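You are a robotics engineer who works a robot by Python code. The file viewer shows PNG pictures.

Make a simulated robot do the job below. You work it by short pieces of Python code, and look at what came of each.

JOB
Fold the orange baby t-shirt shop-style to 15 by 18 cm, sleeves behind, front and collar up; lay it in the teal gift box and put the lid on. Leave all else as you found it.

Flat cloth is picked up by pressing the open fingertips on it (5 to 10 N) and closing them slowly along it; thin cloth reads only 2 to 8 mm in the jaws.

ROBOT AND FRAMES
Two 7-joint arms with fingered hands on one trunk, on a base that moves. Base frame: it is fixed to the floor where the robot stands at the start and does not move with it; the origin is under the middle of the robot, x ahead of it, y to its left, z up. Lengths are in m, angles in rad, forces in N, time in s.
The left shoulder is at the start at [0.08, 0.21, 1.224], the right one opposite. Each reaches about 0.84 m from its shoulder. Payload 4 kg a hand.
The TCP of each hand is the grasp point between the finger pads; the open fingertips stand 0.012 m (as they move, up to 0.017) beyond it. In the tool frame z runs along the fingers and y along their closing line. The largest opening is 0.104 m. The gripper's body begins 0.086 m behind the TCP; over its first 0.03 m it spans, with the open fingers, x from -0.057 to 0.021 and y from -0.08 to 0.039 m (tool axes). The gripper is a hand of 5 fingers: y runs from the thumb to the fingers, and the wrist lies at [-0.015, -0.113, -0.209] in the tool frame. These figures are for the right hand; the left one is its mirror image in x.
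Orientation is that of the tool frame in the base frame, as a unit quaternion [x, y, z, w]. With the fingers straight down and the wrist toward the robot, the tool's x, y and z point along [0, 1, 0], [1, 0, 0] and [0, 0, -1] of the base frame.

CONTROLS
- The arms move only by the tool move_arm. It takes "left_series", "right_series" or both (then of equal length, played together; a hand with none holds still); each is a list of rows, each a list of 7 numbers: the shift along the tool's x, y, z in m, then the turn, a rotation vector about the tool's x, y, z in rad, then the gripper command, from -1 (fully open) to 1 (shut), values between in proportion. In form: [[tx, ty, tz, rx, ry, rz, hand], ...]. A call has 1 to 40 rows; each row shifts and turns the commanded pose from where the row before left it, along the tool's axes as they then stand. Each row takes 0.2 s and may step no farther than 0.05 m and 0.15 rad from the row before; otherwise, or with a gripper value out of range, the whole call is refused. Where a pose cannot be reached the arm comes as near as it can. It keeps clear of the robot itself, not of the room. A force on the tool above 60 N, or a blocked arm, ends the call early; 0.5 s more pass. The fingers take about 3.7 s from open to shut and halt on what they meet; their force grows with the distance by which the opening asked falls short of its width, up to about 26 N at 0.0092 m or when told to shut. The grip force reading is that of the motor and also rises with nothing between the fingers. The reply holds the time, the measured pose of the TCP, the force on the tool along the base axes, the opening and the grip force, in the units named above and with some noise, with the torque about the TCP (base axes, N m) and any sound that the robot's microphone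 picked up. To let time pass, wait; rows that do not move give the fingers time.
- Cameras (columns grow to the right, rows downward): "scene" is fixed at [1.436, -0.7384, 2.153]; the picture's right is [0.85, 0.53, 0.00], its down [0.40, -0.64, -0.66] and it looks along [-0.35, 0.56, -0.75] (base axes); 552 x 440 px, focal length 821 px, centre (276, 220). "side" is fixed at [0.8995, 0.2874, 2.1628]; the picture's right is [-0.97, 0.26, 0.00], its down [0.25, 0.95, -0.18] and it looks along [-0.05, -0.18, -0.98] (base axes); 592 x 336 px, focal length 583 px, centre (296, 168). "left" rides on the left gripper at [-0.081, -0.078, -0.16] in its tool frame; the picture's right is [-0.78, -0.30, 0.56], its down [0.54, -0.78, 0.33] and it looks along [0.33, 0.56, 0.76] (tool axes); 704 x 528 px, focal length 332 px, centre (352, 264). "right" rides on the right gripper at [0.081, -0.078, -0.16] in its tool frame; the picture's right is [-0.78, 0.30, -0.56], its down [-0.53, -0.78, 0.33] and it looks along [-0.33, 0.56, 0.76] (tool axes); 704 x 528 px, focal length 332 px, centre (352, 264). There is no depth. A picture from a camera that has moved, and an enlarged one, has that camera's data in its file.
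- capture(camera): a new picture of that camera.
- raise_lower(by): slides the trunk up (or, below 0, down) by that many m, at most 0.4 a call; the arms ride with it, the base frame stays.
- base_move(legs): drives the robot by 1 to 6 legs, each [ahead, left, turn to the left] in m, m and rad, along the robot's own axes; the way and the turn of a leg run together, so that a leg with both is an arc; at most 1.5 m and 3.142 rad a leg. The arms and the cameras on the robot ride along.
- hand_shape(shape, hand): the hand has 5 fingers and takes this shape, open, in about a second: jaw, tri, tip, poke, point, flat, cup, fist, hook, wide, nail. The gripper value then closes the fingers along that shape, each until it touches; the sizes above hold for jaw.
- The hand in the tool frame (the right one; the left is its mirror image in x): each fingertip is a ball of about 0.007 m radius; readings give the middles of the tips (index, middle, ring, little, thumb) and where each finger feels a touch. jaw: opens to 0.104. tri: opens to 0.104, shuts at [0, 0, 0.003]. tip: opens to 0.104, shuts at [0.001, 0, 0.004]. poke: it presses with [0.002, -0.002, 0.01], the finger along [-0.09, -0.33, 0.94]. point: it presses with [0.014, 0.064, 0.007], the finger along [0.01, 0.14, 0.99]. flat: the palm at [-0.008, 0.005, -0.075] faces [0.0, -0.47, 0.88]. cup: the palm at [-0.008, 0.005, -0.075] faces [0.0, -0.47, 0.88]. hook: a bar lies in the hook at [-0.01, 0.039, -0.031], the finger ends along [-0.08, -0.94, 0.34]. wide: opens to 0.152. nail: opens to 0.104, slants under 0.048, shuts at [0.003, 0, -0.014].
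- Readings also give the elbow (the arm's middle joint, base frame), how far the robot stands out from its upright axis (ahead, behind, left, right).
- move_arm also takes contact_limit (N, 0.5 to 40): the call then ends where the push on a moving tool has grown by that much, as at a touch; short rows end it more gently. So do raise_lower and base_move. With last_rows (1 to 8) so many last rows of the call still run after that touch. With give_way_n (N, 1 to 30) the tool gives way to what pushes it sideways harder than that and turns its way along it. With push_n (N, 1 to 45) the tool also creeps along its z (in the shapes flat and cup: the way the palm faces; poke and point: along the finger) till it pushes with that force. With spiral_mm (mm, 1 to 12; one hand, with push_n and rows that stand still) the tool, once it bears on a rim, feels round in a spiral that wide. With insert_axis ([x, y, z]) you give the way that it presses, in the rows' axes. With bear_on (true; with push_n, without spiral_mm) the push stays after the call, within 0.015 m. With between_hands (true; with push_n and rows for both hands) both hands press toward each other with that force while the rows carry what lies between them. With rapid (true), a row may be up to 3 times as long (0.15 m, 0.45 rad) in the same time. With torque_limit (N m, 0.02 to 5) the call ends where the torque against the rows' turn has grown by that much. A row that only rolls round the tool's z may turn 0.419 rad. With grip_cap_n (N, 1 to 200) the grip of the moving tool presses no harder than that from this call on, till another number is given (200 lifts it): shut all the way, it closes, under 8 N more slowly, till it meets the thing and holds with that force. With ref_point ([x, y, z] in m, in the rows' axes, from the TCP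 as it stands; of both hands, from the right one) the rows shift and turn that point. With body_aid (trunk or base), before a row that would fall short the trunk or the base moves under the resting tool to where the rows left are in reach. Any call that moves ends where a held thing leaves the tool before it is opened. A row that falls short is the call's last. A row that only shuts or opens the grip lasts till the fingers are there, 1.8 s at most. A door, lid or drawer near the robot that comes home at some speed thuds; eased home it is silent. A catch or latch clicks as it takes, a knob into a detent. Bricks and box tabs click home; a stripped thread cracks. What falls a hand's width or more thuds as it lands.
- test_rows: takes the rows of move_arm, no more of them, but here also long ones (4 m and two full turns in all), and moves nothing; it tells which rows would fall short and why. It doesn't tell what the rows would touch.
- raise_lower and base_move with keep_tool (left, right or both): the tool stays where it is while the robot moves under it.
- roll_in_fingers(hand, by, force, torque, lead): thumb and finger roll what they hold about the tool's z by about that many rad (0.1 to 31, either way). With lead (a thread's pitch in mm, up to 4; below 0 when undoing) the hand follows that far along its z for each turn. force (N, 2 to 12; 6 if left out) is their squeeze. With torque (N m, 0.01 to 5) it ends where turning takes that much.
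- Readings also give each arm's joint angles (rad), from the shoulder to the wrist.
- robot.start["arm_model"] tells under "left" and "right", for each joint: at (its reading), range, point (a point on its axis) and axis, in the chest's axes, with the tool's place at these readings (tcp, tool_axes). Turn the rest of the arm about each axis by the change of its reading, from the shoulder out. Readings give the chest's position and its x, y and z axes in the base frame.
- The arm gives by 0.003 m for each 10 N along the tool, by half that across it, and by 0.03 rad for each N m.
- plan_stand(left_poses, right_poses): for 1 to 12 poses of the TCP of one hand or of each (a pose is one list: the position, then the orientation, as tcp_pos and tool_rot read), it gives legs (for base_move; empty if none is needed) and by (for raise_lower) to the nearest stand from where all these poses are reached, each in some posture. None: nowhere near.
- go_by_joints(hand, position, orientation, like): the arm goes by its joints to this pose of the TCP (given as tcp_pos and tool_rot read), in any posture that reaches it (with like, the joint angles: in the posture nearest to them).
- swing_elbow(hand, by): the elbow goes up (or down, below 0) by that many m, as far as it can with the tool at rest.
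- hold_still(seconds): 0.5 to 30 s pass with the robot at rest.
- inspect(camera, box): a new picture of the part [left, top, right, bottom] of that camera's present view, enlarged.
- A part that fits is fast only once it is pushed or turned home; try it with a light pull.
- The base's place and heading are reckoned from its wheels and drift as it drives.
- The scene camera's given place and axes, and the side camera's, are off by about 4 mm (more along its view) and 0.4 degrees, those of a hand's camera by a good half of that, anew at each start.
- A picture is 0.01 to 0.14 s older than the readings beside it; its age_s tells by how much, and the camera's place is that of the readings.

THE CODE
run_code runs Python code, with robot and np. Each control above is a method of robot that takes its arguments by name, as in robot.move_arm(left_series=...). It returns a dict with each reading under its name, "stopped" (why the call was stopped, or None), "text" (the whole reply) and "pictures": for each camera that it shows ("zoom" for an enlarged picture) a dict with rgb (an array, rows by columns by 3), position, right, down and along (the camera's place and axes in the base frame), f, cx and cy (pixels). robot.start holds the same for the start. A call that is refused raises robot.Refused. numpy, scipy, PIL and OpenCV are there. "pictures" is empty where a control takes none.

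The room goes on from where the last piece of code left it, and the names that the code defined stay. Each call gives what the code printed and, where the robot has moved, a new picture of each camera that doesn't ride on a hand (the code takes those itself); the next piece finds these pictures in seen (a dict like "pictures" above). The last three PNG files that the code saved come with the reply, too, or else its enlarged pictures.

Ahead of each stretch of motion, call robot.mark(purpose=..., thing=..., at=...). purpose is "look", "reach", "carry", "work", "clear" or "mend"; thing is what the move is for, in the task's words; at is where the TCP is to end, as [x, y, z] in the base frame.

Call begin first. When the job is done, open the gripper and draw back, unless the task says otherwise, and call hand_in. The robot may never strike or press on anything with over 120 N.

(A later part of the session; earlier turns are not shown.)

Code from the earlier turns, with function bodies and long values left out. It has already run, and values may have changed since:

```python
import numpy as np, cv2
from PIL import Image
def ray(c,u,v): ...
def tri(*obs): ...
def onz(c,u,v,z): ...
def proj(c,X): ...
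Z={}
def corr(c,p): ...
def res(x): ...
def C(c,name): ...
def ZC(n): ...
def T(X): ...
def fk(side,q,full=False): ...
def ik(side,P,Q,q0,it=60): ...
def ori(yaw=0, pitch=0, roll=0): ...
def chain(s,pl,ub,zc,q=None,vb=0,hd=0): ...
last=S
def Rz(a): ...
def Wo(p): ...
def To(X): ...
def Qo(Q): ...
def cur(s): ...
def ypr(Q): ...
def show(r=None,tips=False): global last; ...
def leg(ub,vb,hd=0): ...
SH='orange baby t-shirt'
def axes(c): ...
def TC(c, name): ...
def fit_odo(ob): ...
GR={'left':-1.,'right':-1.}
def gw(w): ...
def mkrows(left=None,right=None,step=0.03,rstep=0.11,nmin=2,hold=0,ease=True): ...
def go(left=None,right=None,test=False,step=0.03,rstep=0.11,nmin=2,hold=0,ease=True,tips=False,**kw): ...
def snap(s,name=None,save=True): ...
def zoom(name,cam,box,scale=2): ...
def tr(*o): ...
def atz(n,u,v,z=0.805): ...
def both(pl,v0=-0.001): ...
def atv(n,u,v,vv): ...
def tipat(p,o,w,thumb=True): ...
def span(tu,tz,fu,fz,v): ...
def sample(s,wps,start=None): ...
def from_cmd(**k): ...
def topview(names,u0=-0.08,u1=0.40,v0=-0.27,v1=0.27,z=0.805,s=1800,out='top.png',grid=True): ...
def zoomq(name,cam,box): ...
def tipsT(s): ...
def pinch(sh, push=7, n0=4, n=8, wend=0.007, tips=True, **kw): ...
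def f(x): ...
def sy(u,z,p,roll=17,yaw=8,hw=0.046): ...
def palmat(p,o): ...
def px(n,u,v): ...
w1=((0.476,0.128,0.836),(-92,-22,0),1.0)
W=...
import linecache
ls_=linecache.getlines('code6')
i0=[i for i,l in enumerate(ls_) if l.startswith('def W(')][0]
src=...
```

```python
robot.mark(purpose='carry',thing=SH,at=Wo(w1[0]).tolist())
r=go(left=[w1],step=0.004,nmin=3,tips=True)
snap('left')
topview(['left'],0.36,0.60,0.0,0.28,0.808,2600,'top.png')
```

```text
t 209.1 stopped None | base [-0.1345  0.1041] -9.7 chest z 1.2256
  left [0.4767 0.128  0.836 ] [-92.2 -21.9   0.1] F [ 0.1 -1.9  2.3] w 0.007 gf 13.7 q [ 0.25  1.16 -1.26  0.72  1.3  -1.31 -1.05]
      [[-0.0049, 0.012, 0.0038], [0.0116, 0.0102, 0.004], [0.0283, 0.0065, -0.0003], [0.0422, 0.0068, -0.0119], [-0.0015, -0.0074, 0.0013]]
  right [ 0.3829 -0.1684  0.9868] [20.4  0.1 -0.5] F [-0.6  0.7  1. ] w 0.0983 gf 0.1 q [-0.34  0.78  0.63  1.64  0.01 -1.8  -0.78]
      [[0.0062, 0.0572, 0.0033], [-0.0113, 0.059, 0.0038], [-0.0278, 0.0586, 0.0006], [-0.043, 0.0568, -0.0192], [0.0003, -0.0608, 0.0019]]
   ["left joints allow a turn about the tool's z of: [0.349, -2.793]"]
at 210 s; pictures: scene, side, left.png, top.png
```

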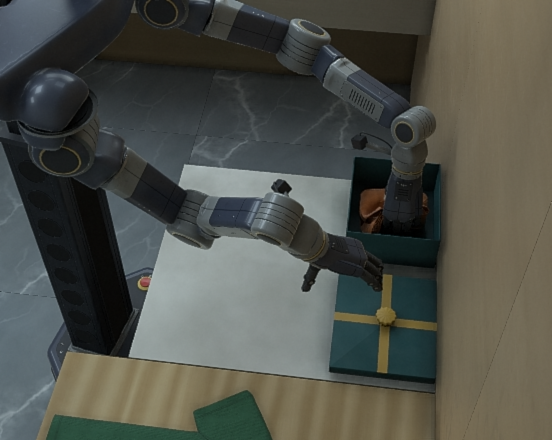

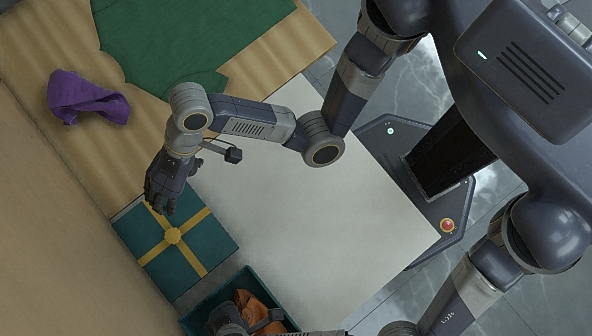

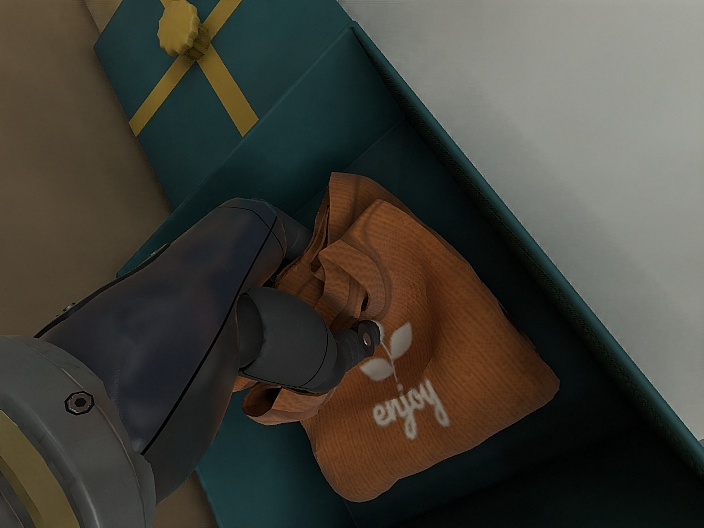

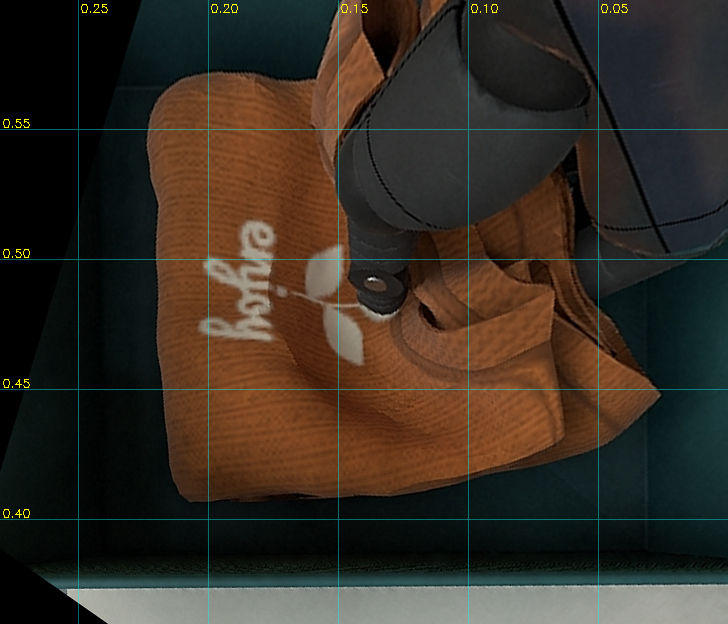

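```python
wo=[tipat((0.476,0.135,0.835),(-91.5,-14,0),0.022),tipat((0.476,0.135,0.832),(-91,-3,0),0.042),tipat((0.476,0.135,0.829),(-91,8,0),0.060)]
robot.mark(purpose='clear',thing=SH,at=Wo(wo[-1][0]).tolist())
GR['left']=gw(0.008)
r=go(left=wo,step=0.006,rstep=0.05,tips=True)
print(tipsT('left'))
snap('left'); zoom('zr','right',[0,0,280,210],1); zoom('zs','scene',[320,110,470,290],1)
```

```text
t 213.0 stopped None | base [-0.1345  0.1041] -9.7 chest z 1.2247
  left [0.475  0.0995 0.8375] [-90.7   7.8   0.3] F [ 0.2 -0.3 -0.7] w 0.058 gf 0.1 q [ 0.4   0.99 -1.03  0.75  1.57 -1.21 -1.38]
      [[-0.0057, 0.0367, 0.0042], [0.0115, 0.0372, 0.0051], [0.0279, 0.0371, 0.0004], [0.0424, 0.0396, -0.0117], [0.0008, -0.038, 0.0033]]
  right [ 0.3831 -0.1682  0.9868] [20.4  0.1 -0.5] F [-0.9  0.6  1. ] w 0.0983 gf 0.0 q [-0.34  0.78  0.62  1.64  0.01 -1.81 -0.77]
      [[0.0062, 0.0572, 0.0033], [-0.0113, 0.059, 0.0038], [-0.0278, 0.0586, 0.0006], [-0.043, 0.0568, -0.0192], [0.0003, -0.0608, 0.0019]]
   ["left joints allow a turn about the tool's z of: [0.524, -3.316]"]
[[0.4688 0.0627 0.8383]
 [0.486  0.0618 0.8375]
 [0.5024 0.0624 0.8423]
 [0.5168 0.0614 0.8547]
 [0.4762 0.1367 0.8291]]
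at 213 s; pictures: scene, side, left.png, zr.png, zs.png
```

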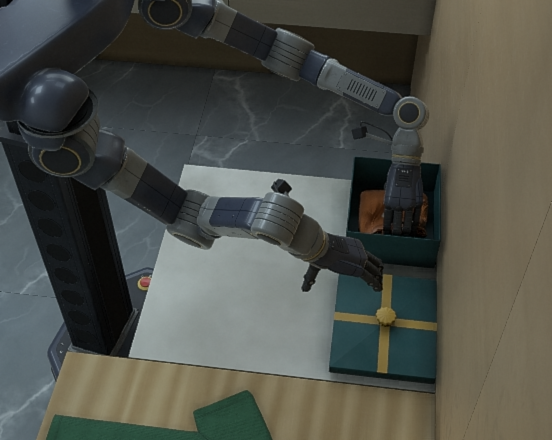

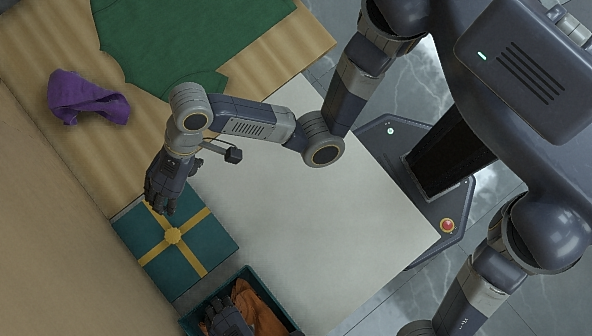

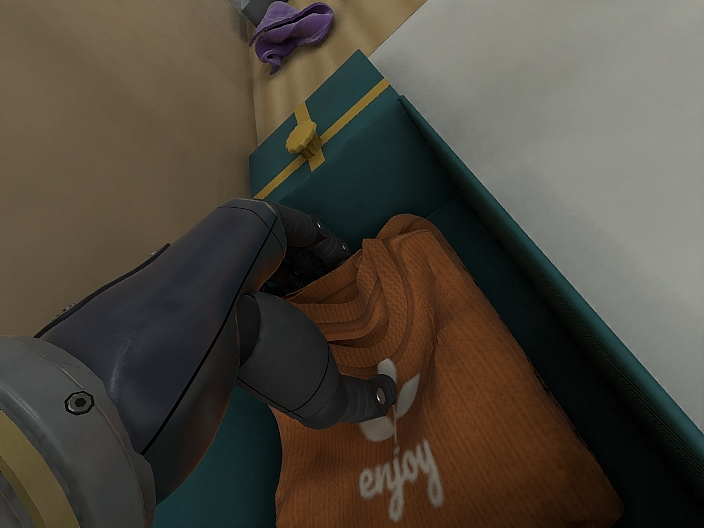

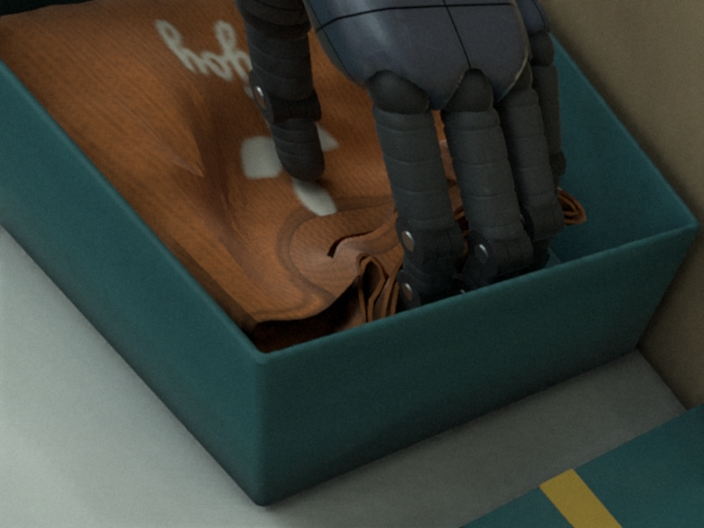

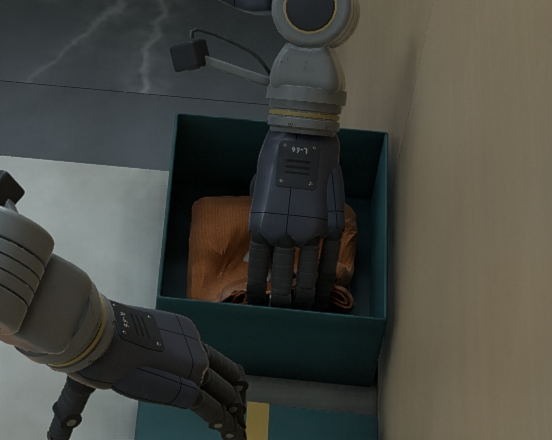

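```python
zoom('zl','left',[230,170,470,350],1)
c=TC(Z['zl'],'left')
for t_ in tipsT('left'): print(proj(c,t_))
c=TC(Z['zr'],'right')
for t_ in tipsT('left'): print(proj(c,t_))
zoom('zd','side',[180,250,320,336],1)
```

```text
[362.1433 302.3148]
[304.5864 341.9423]
[237.8478 373.4968]
[152.855  382.9263]
[456.3787 652.7828]
[413.872  307.5355]
[453.1684 299.0667]
[488.7089 280.1683]
[525.9447 253.4098]
[297.7187 162.9268]
at 213 s; pictures: zl.png, zd.png
```

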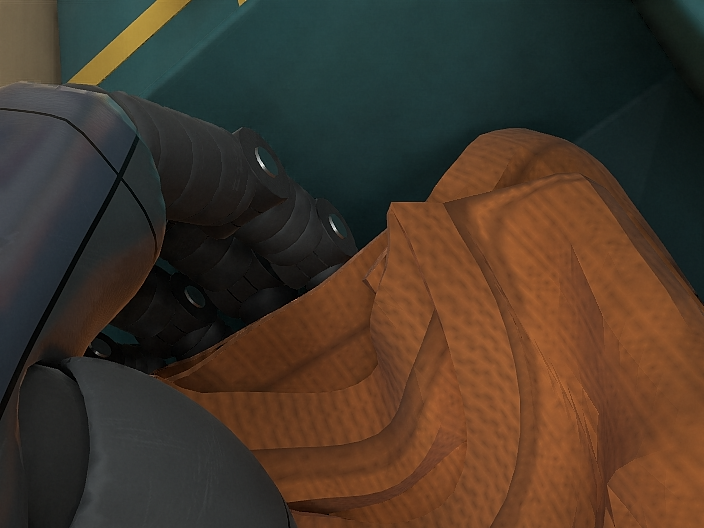

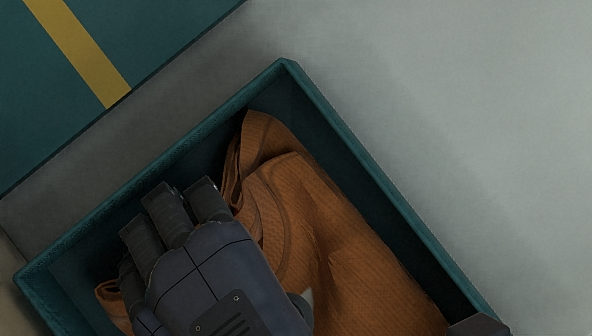

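```python
wo=[((0.475,0.094,0.846),(-91,15,0),gw(0.066)),((0.475,0.094,0.862),(-91,15,0),gw(0.068)),((0.475,0.100,0.892),(-91,8,0),gw(0.068))]
go(left=wo,test=True,step=0.008,rstep=0.05)
robot.mark(purpose='clear',thing=SH,at=Wo(wo[-1][0]).tolist())
r=go(left=wo,step=0.008,rstep=0.05,tips=True)
print(tipsT('left'))
snap('left'); zoom('zr','right',[0,0,280,210],1); zoom('zd','side',[180,250,320,336],1)
```

```text
11 rows every row is in reach
left fingertips at the last pose, as now bent (base frame): [[1.058, 0.297, 0.893], [1.073, 0.303, 0.893], [1.089, 0.31, 0.897], [1.103, 0.315, 0.909], [1.036, 0.368, 0.883]]
t 215.8 stopped None | base [-0.1345  0.1041] -9.7 chest z 1.2247
  left [0.4751 0.0997 0.8921] [-91.2   8.3  -0.3] F [-2.2 -0.5  0.2] w 0.0653 gf 0.1 q [ 0.44  1.06 -1.04  0.85  1.6  -1.28 -1.26]
      [[-0.006, 0.0405, 0.0042], [0.0107, 0.0411, 0.0046], [0.0281, 0.0403, -0.0001], [0.0429, 0.0413, -0.012], [0.0005, -0.0407, 0.0027]]
  right [ 0.383  -0.1681  0.9869] [20.4  0.1 -0.5] F [-1.1  0.6  0.9] w 0.0983 gf 0.1 q [-0.34  0.78  0.62  1.64  0.01 -1.81 -0.77]
      [[0.0062, 0.0572, 0.0033], [-0.0113, 0.059, 0.0038], [-0.0278, 0.0586, 0.0006], [-0.043, 0.0568, -0.0192], [0.0003, -0.0608, 0.0019]]
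   ["left joints allow a turn about the tool's z of: [0.524, -3.491]"]
[[0.4683 0.0591 0.8938]
 [0.485  0.0581 0.8934]
 [0.5024 0.0592 0.8979]
 [0.5173 0.0596 0.9097]
 [0.4764 0.1395 0.8836]]
at 216 s; pictures: scene, side, left.png, zr.png, zd.png
```

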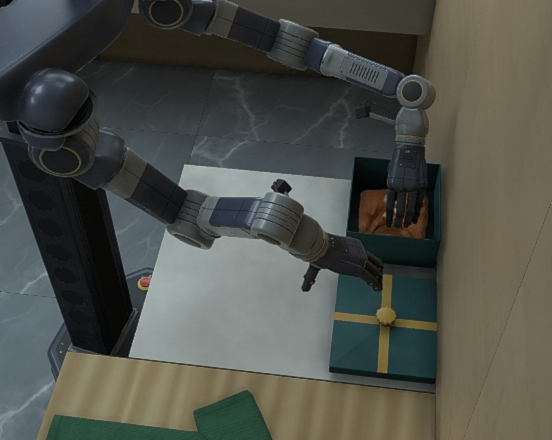

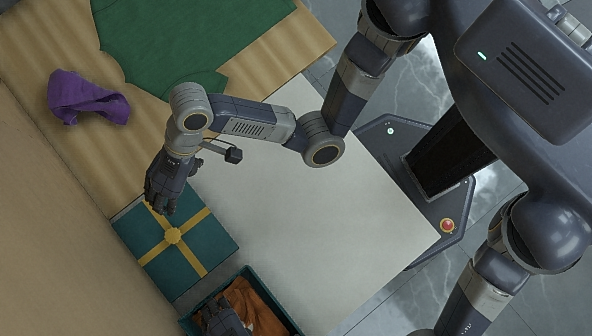

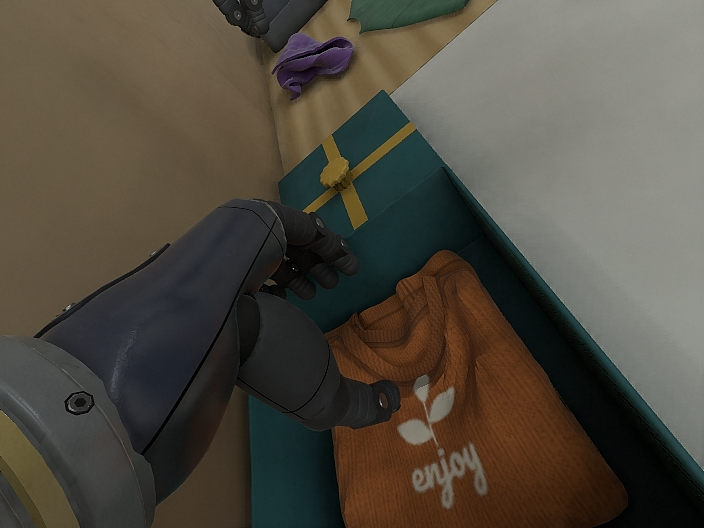

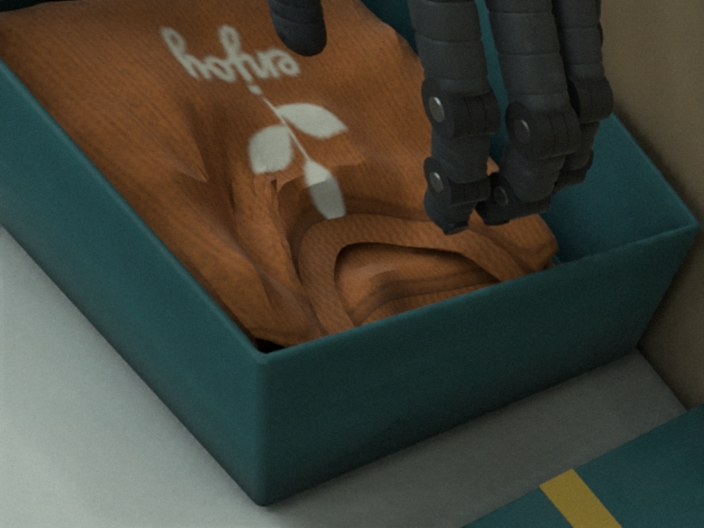

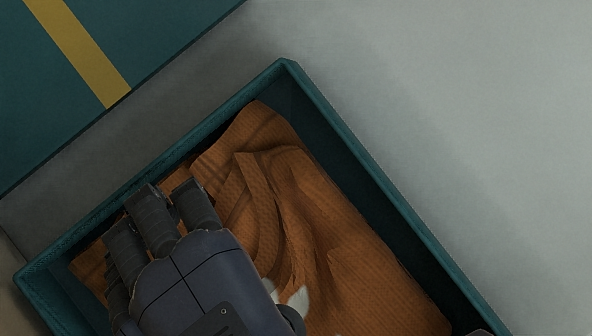

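```python
zoom('zl','left',[300,220,640,528],1)
zoom('zs','scene',[345,170,445,250],1)
topview(['left','zd'],0.36,0.60,0.0,0.28,0.818,2400,'top.png')
```

```text
at 216 s; pictures: zl.png, zs.png, top.png
```

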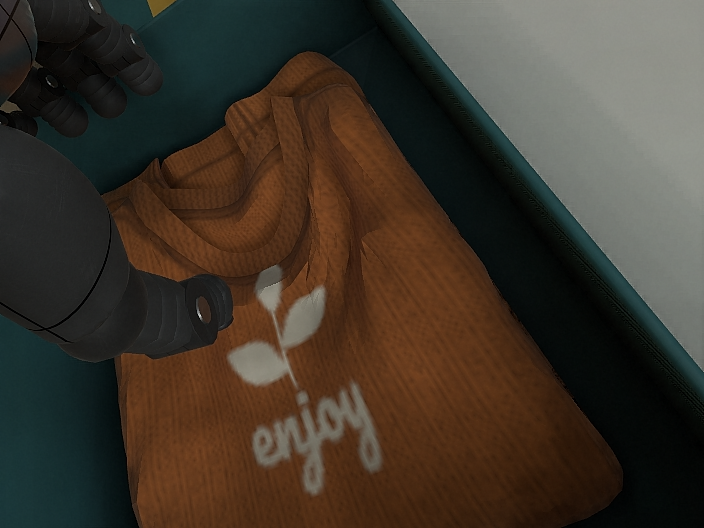

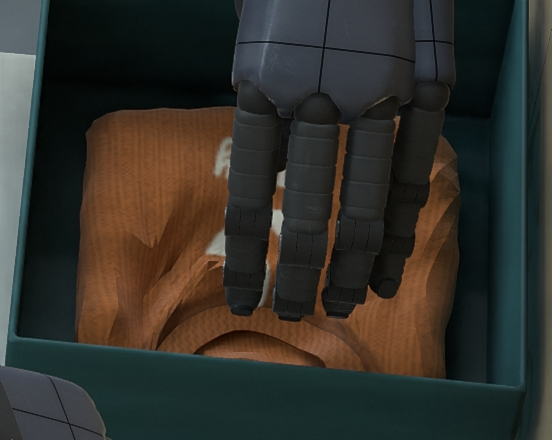

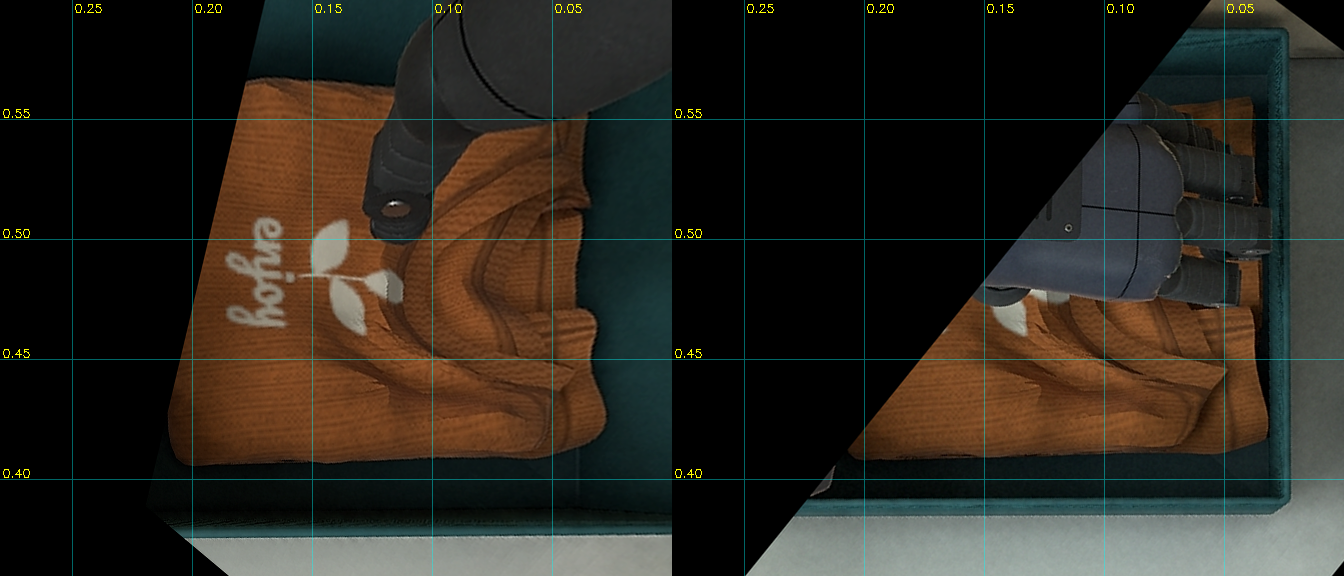

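```python
print('near collar tip',tr(('zl',272,97),('zd',234,152)))
print('near hem corner',tr(('zl',312,52),('zd',254,99)))
print('hem inner corner',tr(('zl',228,108),('zd',190,163)))
print('dent',tr(('zl',363,236),('zd',328,251),('zr',205,180)))
print('leaf tip near',tr(('zl',325,286),('zd',305,286),('zr',254,173)))
print('leaf tip far',tr(('zl',228,354),('zr',347,127)))
print('bud',tr(('zl',278,265),('zr',340,217)))
print('e',tr(('zl',262,445),('zr',290,68)))
def big(name,box,s,out):
    im=Image.fromarray(np.clip(Z[name]['rgb'].astype(float)*1.6,0,255).astype(np.uint8)).crop(box);im.resize((im.width*s,im.height*s),Image.LANCZOS).save(out)
big('zl',(80,30,440,330),3,'a.png'); big('zd',(150,80,470,336),3,'b.png'); big('zr',(100,60,580,370),2,'c.png')
```

```text
near collar tip (array([0.4437, 0.0487, 0.8286]), [0.0009, 0.0009])
near hem corner (array([0.4182, 0.0319, 0.8185]), [0.0003, 0.0003])
hem inner corner (array([0.467 , 0.0372, 0.824 ]), [0.0016, 0.0016])
dent (array([0.435 , 0.1263, 0.8406]), [0.0011, 0.0008, 0.0003])
leaf tip near (array([0.4572, 0.133 , 0.8316]), [0.0014, 0.0014, 0.0003])
leaf tip far (array([0.4984, 0.141 , 0.8381]), [0.0007, 0.0007])
bud (array([0.4747, 0.1145, 0.8245]), [0.0029, 0.0029])
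e (array([0.4968, 0.1705, 0.8365]), [0.0004, 0.0004])
at 216 s; pictures: a.png, b.png, c.png
```

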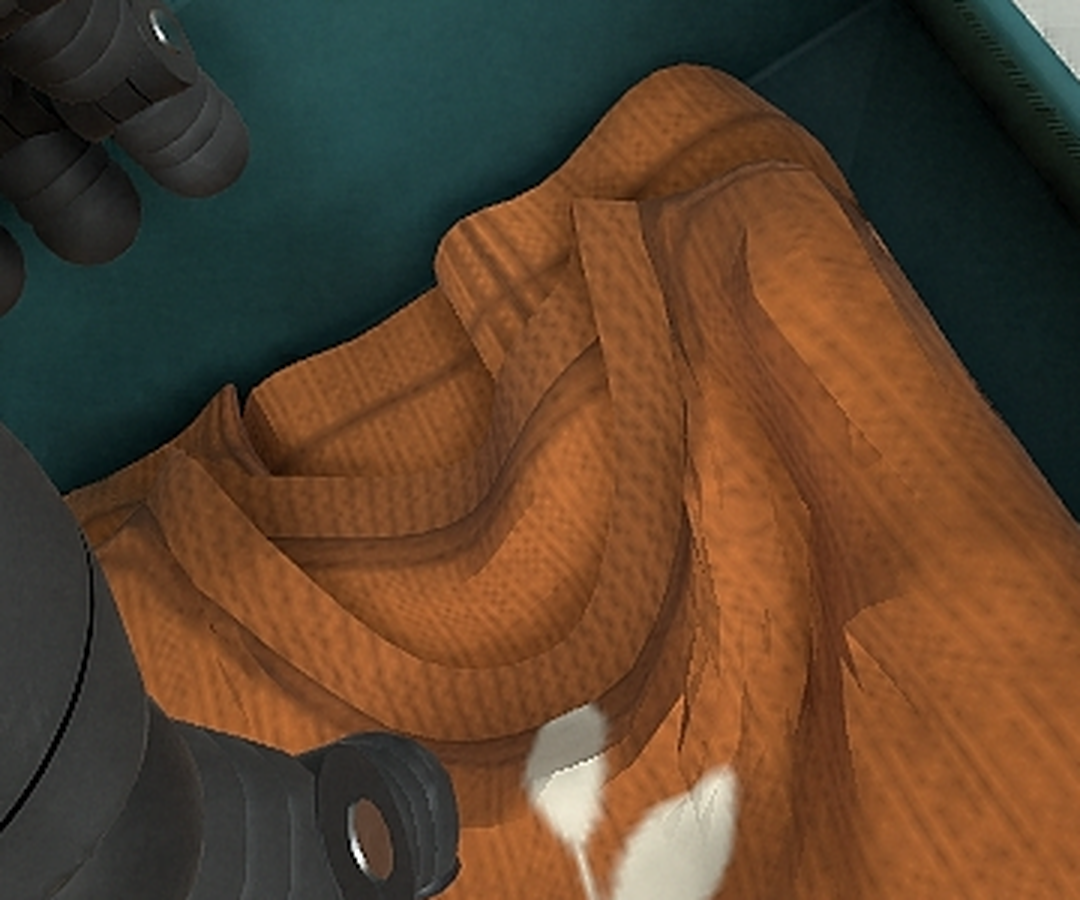

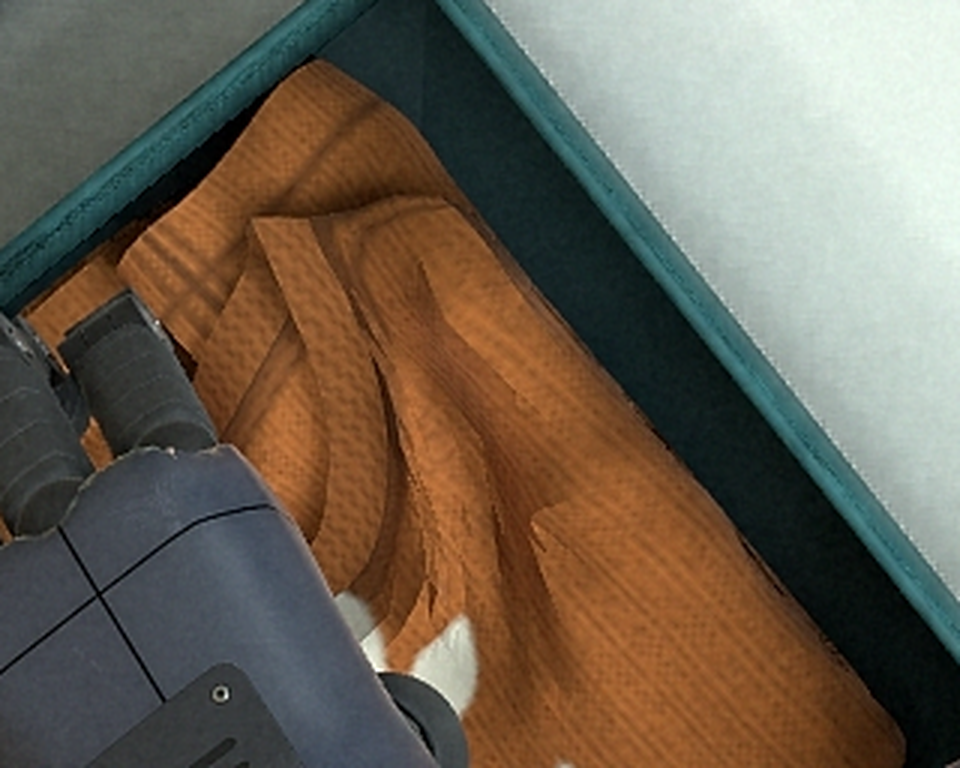

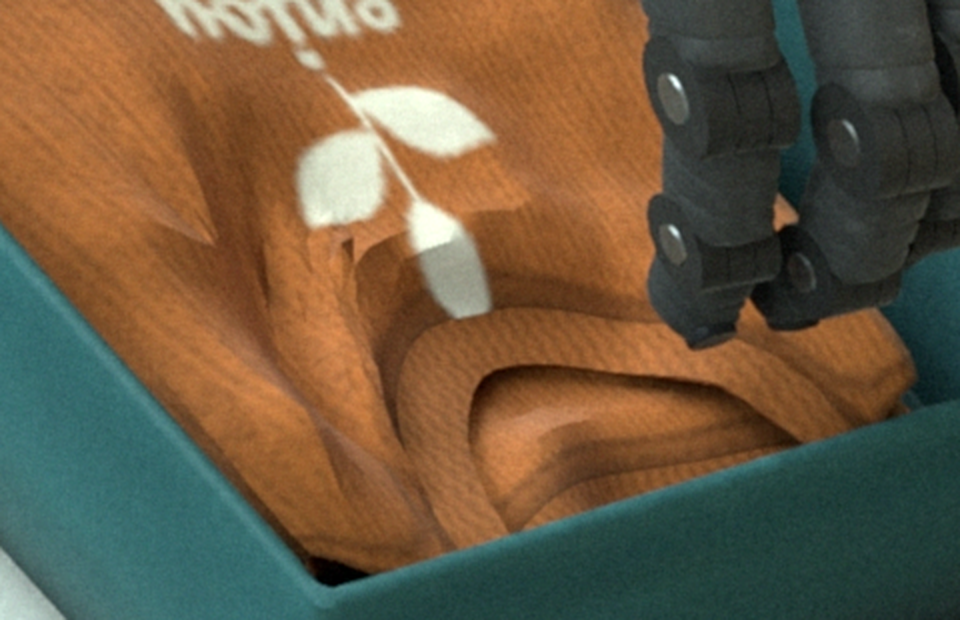

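```python
pa=[((0.445,0.122,0.874),(-91,3,0),gw(0.052)),((0.431,0.134,0.853),(-91,0,0),gw(0.046)),((0.429,0.131,0.828),(-91,0,0),gw(0.046))]
go(left=pa,test=True,step=0.012)
robot.mark(purpose='work',thing=SH,at=Wo(pa[-1][0]).tolist())
r=go(left=pa,step=0.012,hold=2,tips=True)
snap('left','l1'); zoom('zr','right',[0,0,280,210],1)
```

```text
10 rows every row is in reach
left fingertips at the last pose, as now bent (base frame): [[1.004, 0.305, 0.824], [1.02, 0.31, 0.824], [1.036, 0.317, 0.828], [1.05, 0.322, 0.84], [0.978, 0.382, 0.825]]
t 218.3 stopped None | base [-0.1344  0.1042] -9.7 chest z 1.2254
  left [0.429  0.1318 0.8279] [-91.    0.    0.2] F [ 1.7 -1.1  1.4] w 0.0461 gf 0.0 q [ 0.58  0.92 -1.19  1.05  1.42 -1.23 -1.18]
      [[-0.0057, 0.0303, 0.004], [0.011, 0.0295, 0.0041], [0.0283, 0.0305, -0.0004], [0.0432, 0.0333, -0.0127], [-0.0003, -0.0308, 0.0027]]
  right [ 0.3829 -0.168   0.9869] [20.4  0.1 -0.5] F [-1.1  0.6  1.1] w 0.0983 gf 0.1 q [-0.34  0.78  0.63  1.64  0.01 -1.8  -0.77]
      [[0.0062, 0.0572, 0.0033], [-0.0113, 0.059, 0.0038], [-0.0278, 0.0586, 0.0006], [-0.043, 0.0568, -0.0192], [0.0003, -0.0608, 0.0019]]
   ['left_mean force: [2.03, -0.51, 1.37]', 'right_mean force: [-1.17, 0.13, 0.95]', "left joints allow a turn about the tool's z of: [1.047, -3.84]"]
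at 219 s; pictures: scene, side, l1.png, zr.png
```

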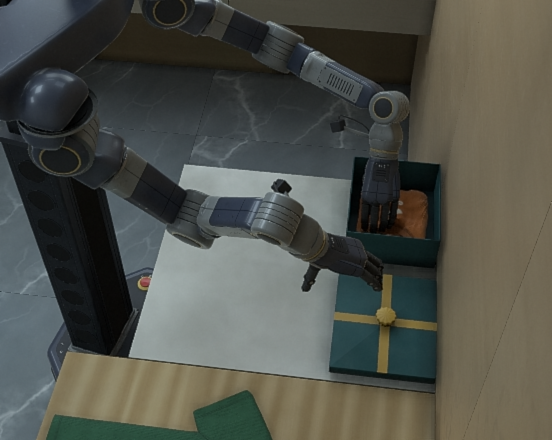

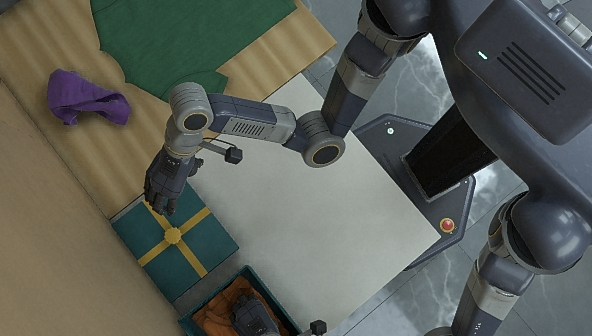

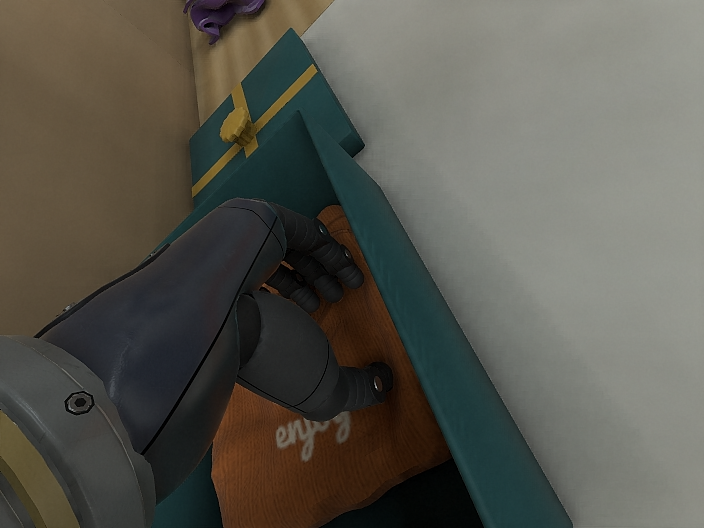

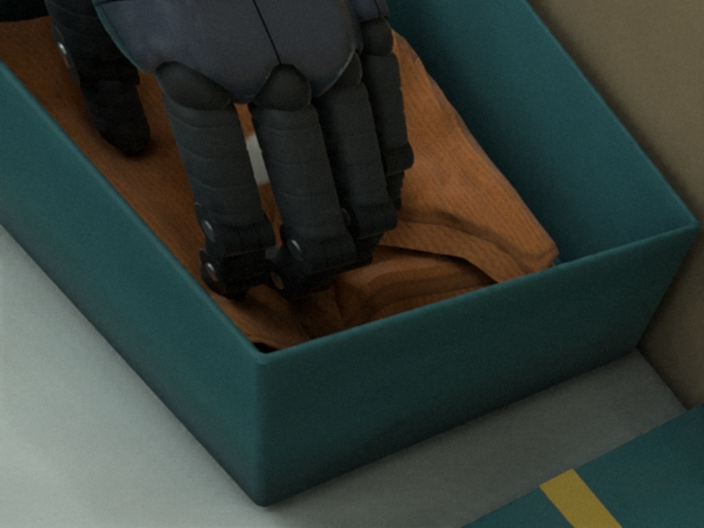

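```python
zoom('zs','scene',[345,170,445,250],1); zoom('zd','side',[180,250,320,336],1)
topview(['zs','zd','zr'],0.37,0.59,0.01,0.26,0.825,2000,'top.png')
```

```text
at 219 s; pictures: zs.png, zd.png, top.png
```

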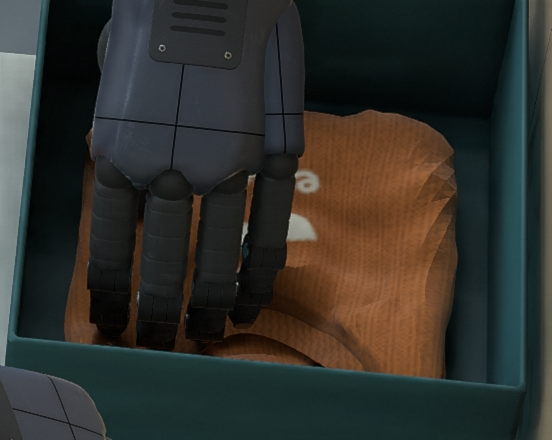

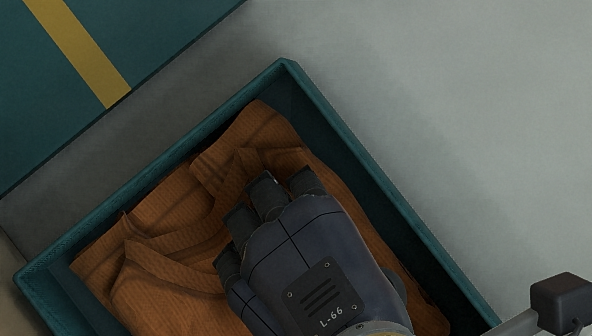

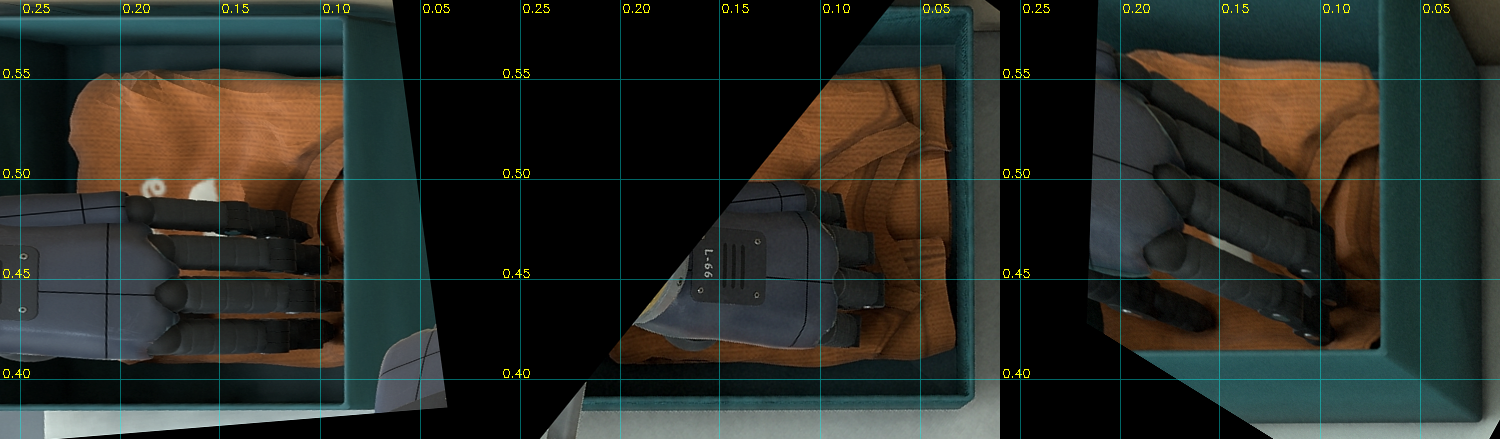

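```python
g_=gw(0.046)
pb=[((0.431,0.132,0.848),(-90,0,0),g_),((0.445,0.136,0.866),(-78,0,0),g_),((0.472,0.146,0.872),(-45,1,0),g_),((0.496,0.157,0.864),(-12,3,0),g_),((0.500,0.158,0.848),(-6,3,0),g_),((0.500,0.158,0.830),(-6,3,0),g_)]
go(left=pb,test=True,step=0.012,rstep=0.13)
```

```text
18 rows every row is in reach
left fingertips at the last pose, as now bent (base frame): [[1.079, 0.4, 0.827], [1.074, 0.416, 0.827], [1.07, 0.432, 0.831], [1.066, 0.447, 0.844], [1.019, 0.387, 0.826]]
at 219 s; pictures: scene, side
```

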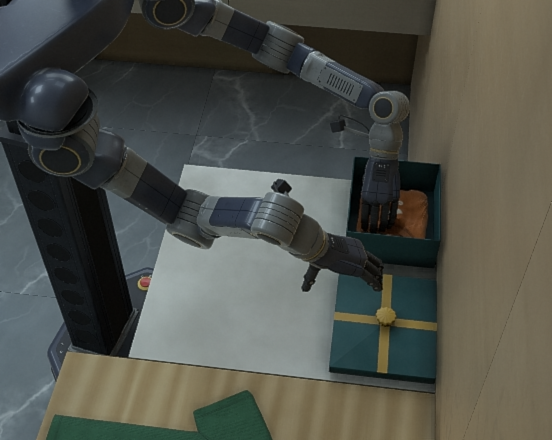

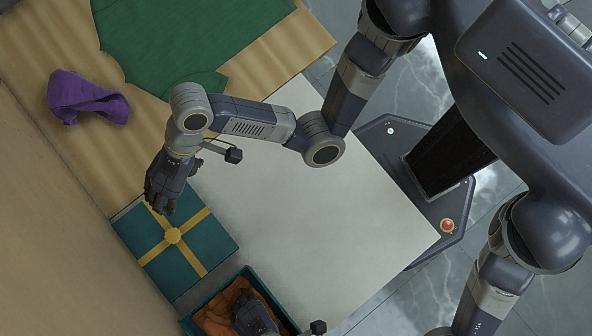

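```python
pb=[((0.431,0.132,0.848),(-90,0,0),g_),((0.445,0.136,0.866),(-78,0,0),g_),((0.470,0.146,0.872),(-45,1,0),g_),((0.493,0.157,0.864),(-10,3,0),g_),((0.499,0.158,0.848),(-1,3,0),g_),((0.499,0.158,0.830),(-1,3,0),g_)]
robot.mark(purpose='work',thing=SH,at=Wo(pb[-1][0]).tolist())
r=go(left=pb,step=0.012,rstep=0.13,hold=2,tips=True)
snap('left','l2'); zoom('zr','right',[0,0,280,210],1); zoom('zs','scene',[345,170,445,250],1)
```

```text
t 223.4 stopped None | base [-0.1345  0.1041] -9.7 chest z 1.2248
  left [0.4989 0.1581 0.8303] [-1.3  2.8  0.2] F [-0.6 -0.2  0.8] w 0.0466 gf 0.0 q [ 0.53  0.74 -1.16  1.31  0.18 -1.13  0.81]
      [[-0.0057, 0.0303, 0.004], [0.011, 0.0295, 0.0041], [0.0283, 0.0305, -0.0004], [0.0432, 0.0333, -0.0127], [-0.0003, -0.0308, 0.0027]]
  right [ 0.3829 -0.1682  0.9868] [20.4  0.1 -0.5] F [-1.   0.8  0.9] w 0.0983 gf 0.1 q [-0.34  0.78  0.62  1.64  0.01 -1.81 -0.77]
      [[0.0062, 0.0572, 0.0033], [-0.0113, 0.059, 0.0038], [-0.0278, 0.0586, 0.0006], [-0.043, 0.0568, -0.0192], [0.0003, -0.0608, 0.0019]]
   ['left_mean force: [-0.44, -0.27, 0.77]', 'right_mean force: [-1.15, 0.19, 0.95]', "left joints allow a turn about the tool's z of: [1.92, -1.745]"]
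at 224 s; pictures: scene, side, l2.png, zr.png, zs.png
```

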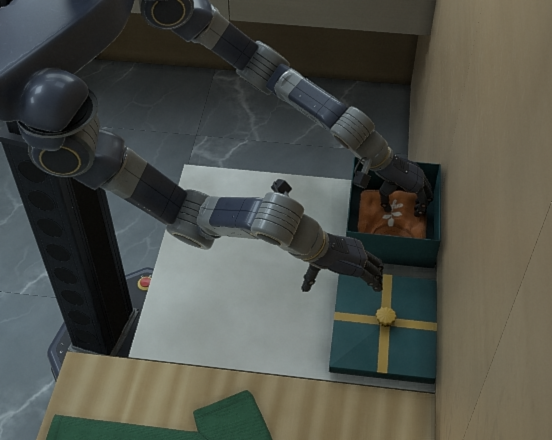

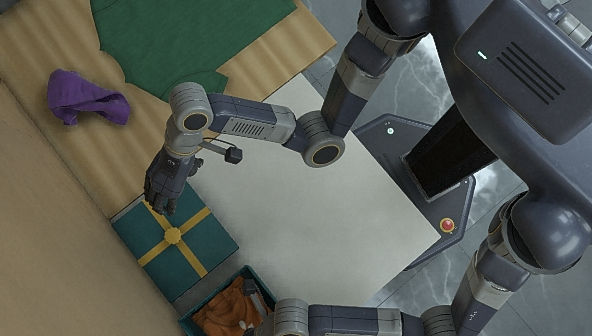

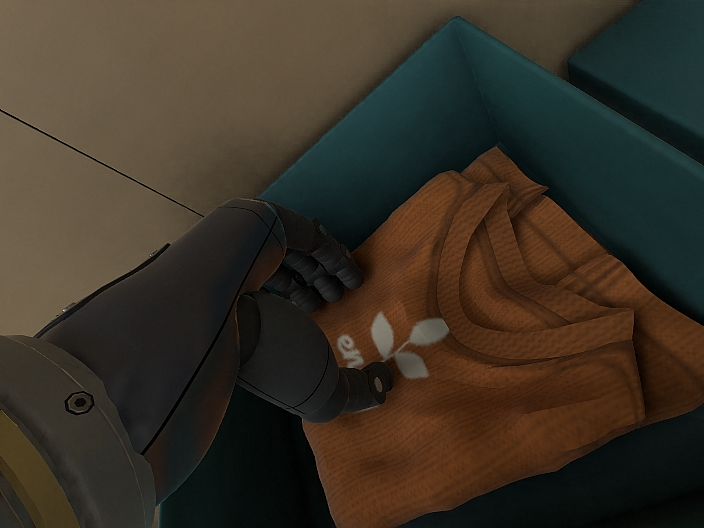

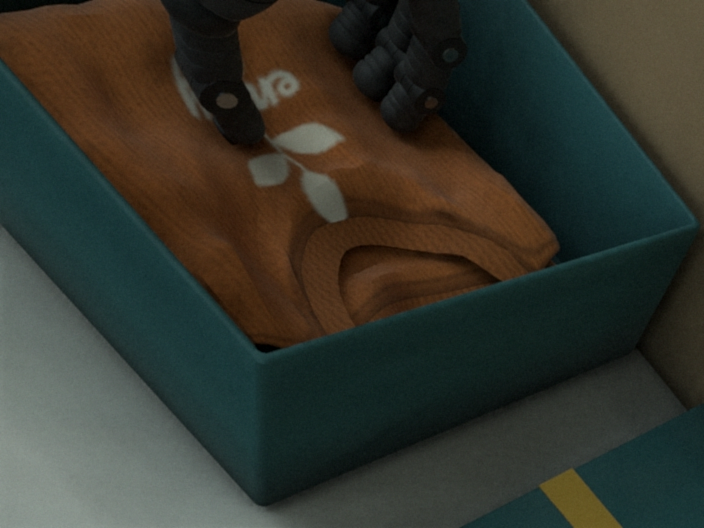

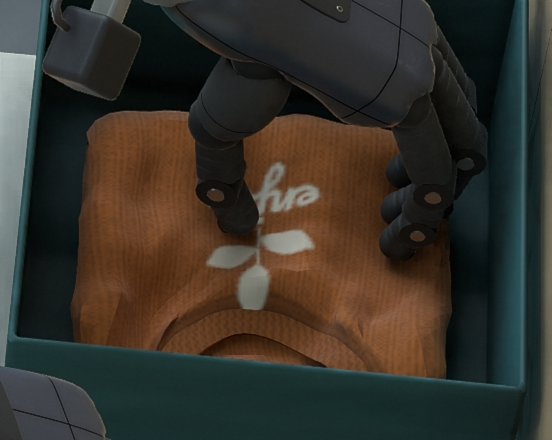

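```python
snap('right','r0',save=False)
lw=[((0.498,0.158,0.860),(-1,3,0),g_),((0.485,0.162,0.915),(-6,2,0),g_),((0.43,0.20,0.965),(-22,0,0),gw(0.06)),((0.28,0.30,0.975),(-58,0,0),gw(0.08))]
rw=[((0.390,-0.165,0.983),(20,0,0),-1),((0.410,-0.157,0.972),(19,0,0),gw(0.09)),((0.445,-0.142,0.945),(17,0,0),gw(0.08)),((0.476,-0.129,0.895),(15,0,0),gw(0.072))]
go(left=lw,right=rw,test=True)
```

```text
14 rows every row is in reach
left fingertips at the last pose, as now bent (base frame): [[0.811, 0.415, 0.97], [0.821, 0.429, 0.97], [0.831, 0.443, 0.974], [0.841, 0.454, 0.986], [0.764, 0.454, 0.971]]
right fingertips at the last pose, as now bent (base frame): [[1.184, 0.165, 0.892], [1.195, 0.153, 0.891], [1.206, 0.139, 0.895], [1.214, 0.126, 0.915], [1.096, 0.087, 0.894]]
at 224 s; pictures: scene, side
```

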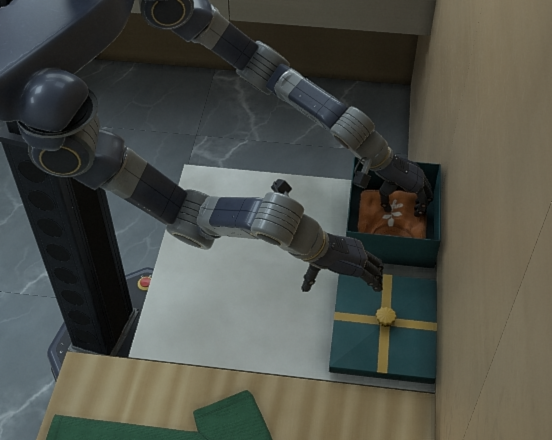

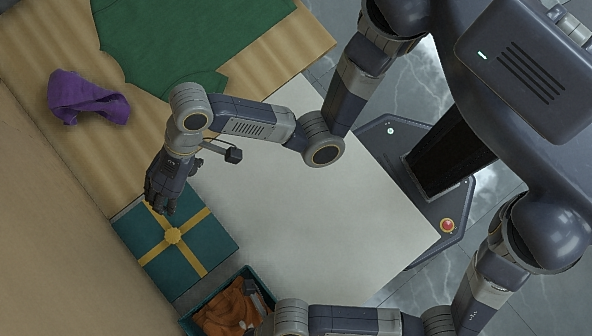

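```python
lw=[((0.498,0.158,0.860),(-1,3,0),g_),((0.487,0.165,0.910),(-6,2,0),g_),((0.455,0.185,0.950),(-16,0,0),gw(0.056))]
robot.mark(purpose='clear',thing=SH,at=Wo(lw[-1][0]).tolist())
r=go(left=lw,step=0.025)
snap('left','l3'); zoomq('zr','right',[0,0,280,210]); zoom('zs','scene',[345,150,450,270],1); zoomq('zd','side',[180,250,320,336])
topview(['l3','zs','zd'],0.37,0.59,0.01,0.26,0.822,2000,'top.png')
```

```text
t 225.7 stopped None | base [-0.1345  0.1041] -9.7 chest z 1.2251
  left [0.4552 0.1848 0.9493] [-15.6   0.2  -0. ] F [ 0.3 -1.2  0.3] w 0.0553 gf 0.0 q [ 0.72  0.88 -1.11  1.66  0.55 -1.4   0.47]
  right [ 0.3832 -0.1681  0.9868] [20.4  0.1 -0.5] F [-1.   0.7  0.9] w 0.0983 gf 0.1 q [-0.34  0.78  0.62  1.63  0.01 -1.8  -0.77]
   ["left joints allow a turn about the tool's z of: [2.443, -2.793]"]
at 226 s; pictures: scene, side, l3.png, zs.png, top.png
```

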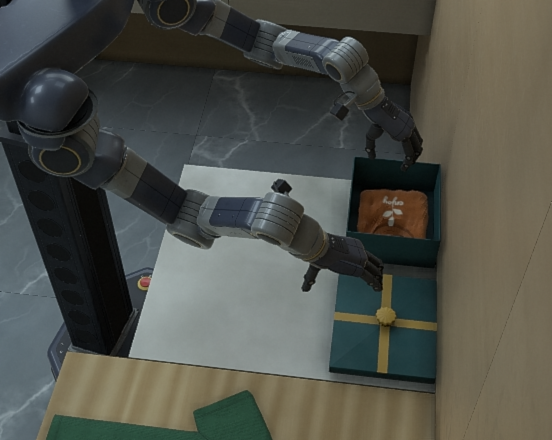

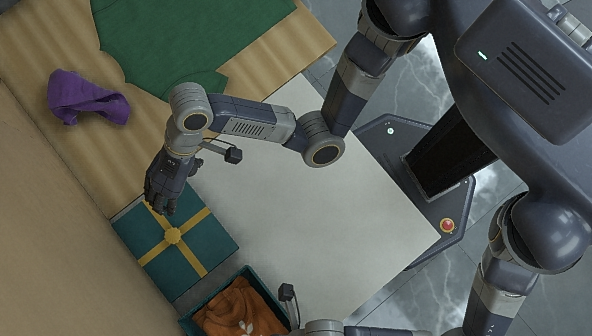

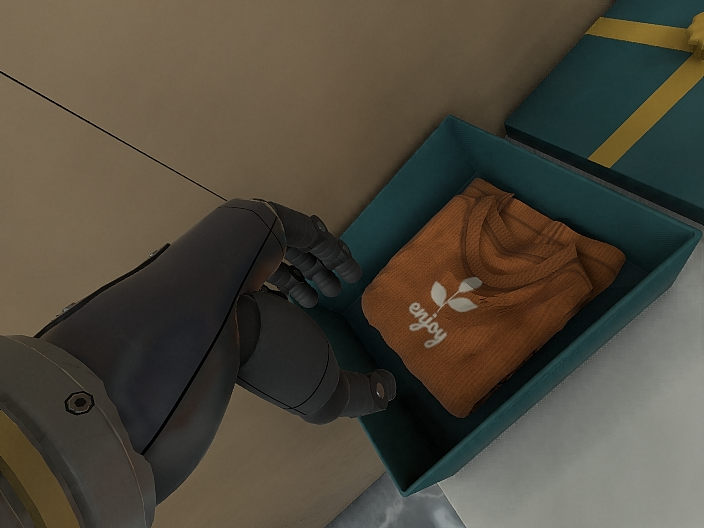

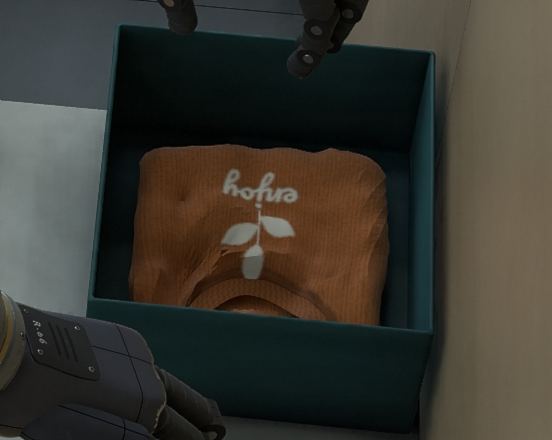

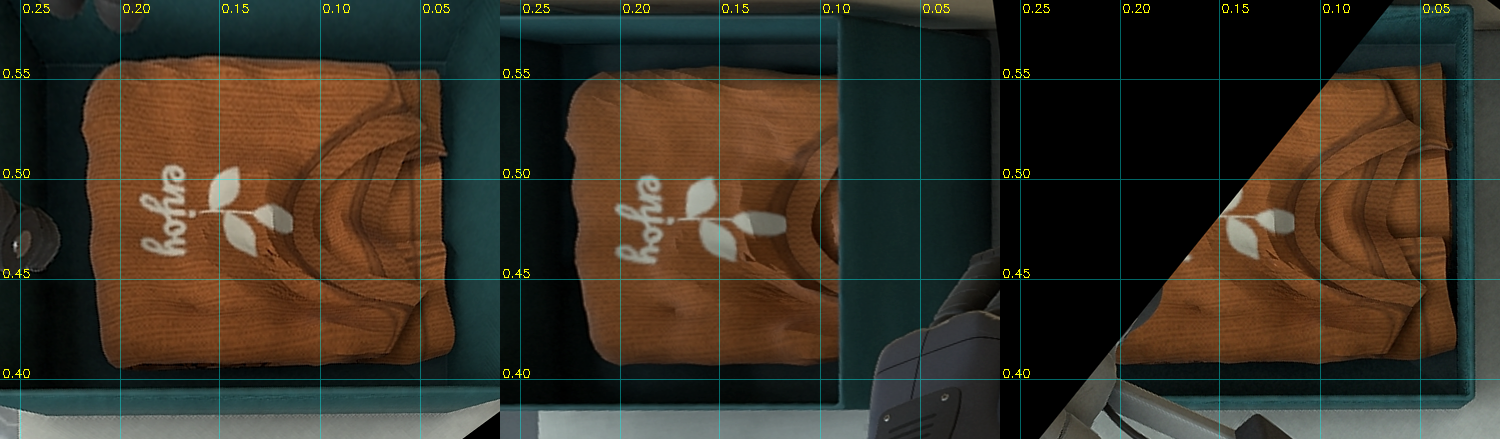

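```python
zoom('zl','left',[340,160,660,440],1)
big('zl',(0,0,Z['zl']['rgb'].shape[1],Z['zl']['rgb'].shape[0]),2,'a.png')
print('leaf far',tr(('l3',436,281),('zs',297,234)))
print('leaf near',tr(('l3',477,306),('zs',221,242)))
print('e',tr(('l3',413,308),('zs',290,193)))
print('y',tr(('l3',428,346),('zs',231,172)))
print('near fold corner',tr(('l3',462,416),('zs',148,150)))
```

```text
leaf far (array([0.5005, 0.1411, 0.8361]), [0.0018, 0.0018])
leaf near (array([0.4582, 0.1318, 0.8341]), [0.0005, 0.0005])
e (array([0.4961, 0.1724, 0.8373]), [0.0008, 0.0008])
y (array([0.461 , 0.184 , 0.8382]), [0.0006, 0.0006])
near fold corner (array([0.4089, 0.2005, 0.8316]), [0.0031, 0.0031])
at 226 s; pictures: zl.png, a.png
```

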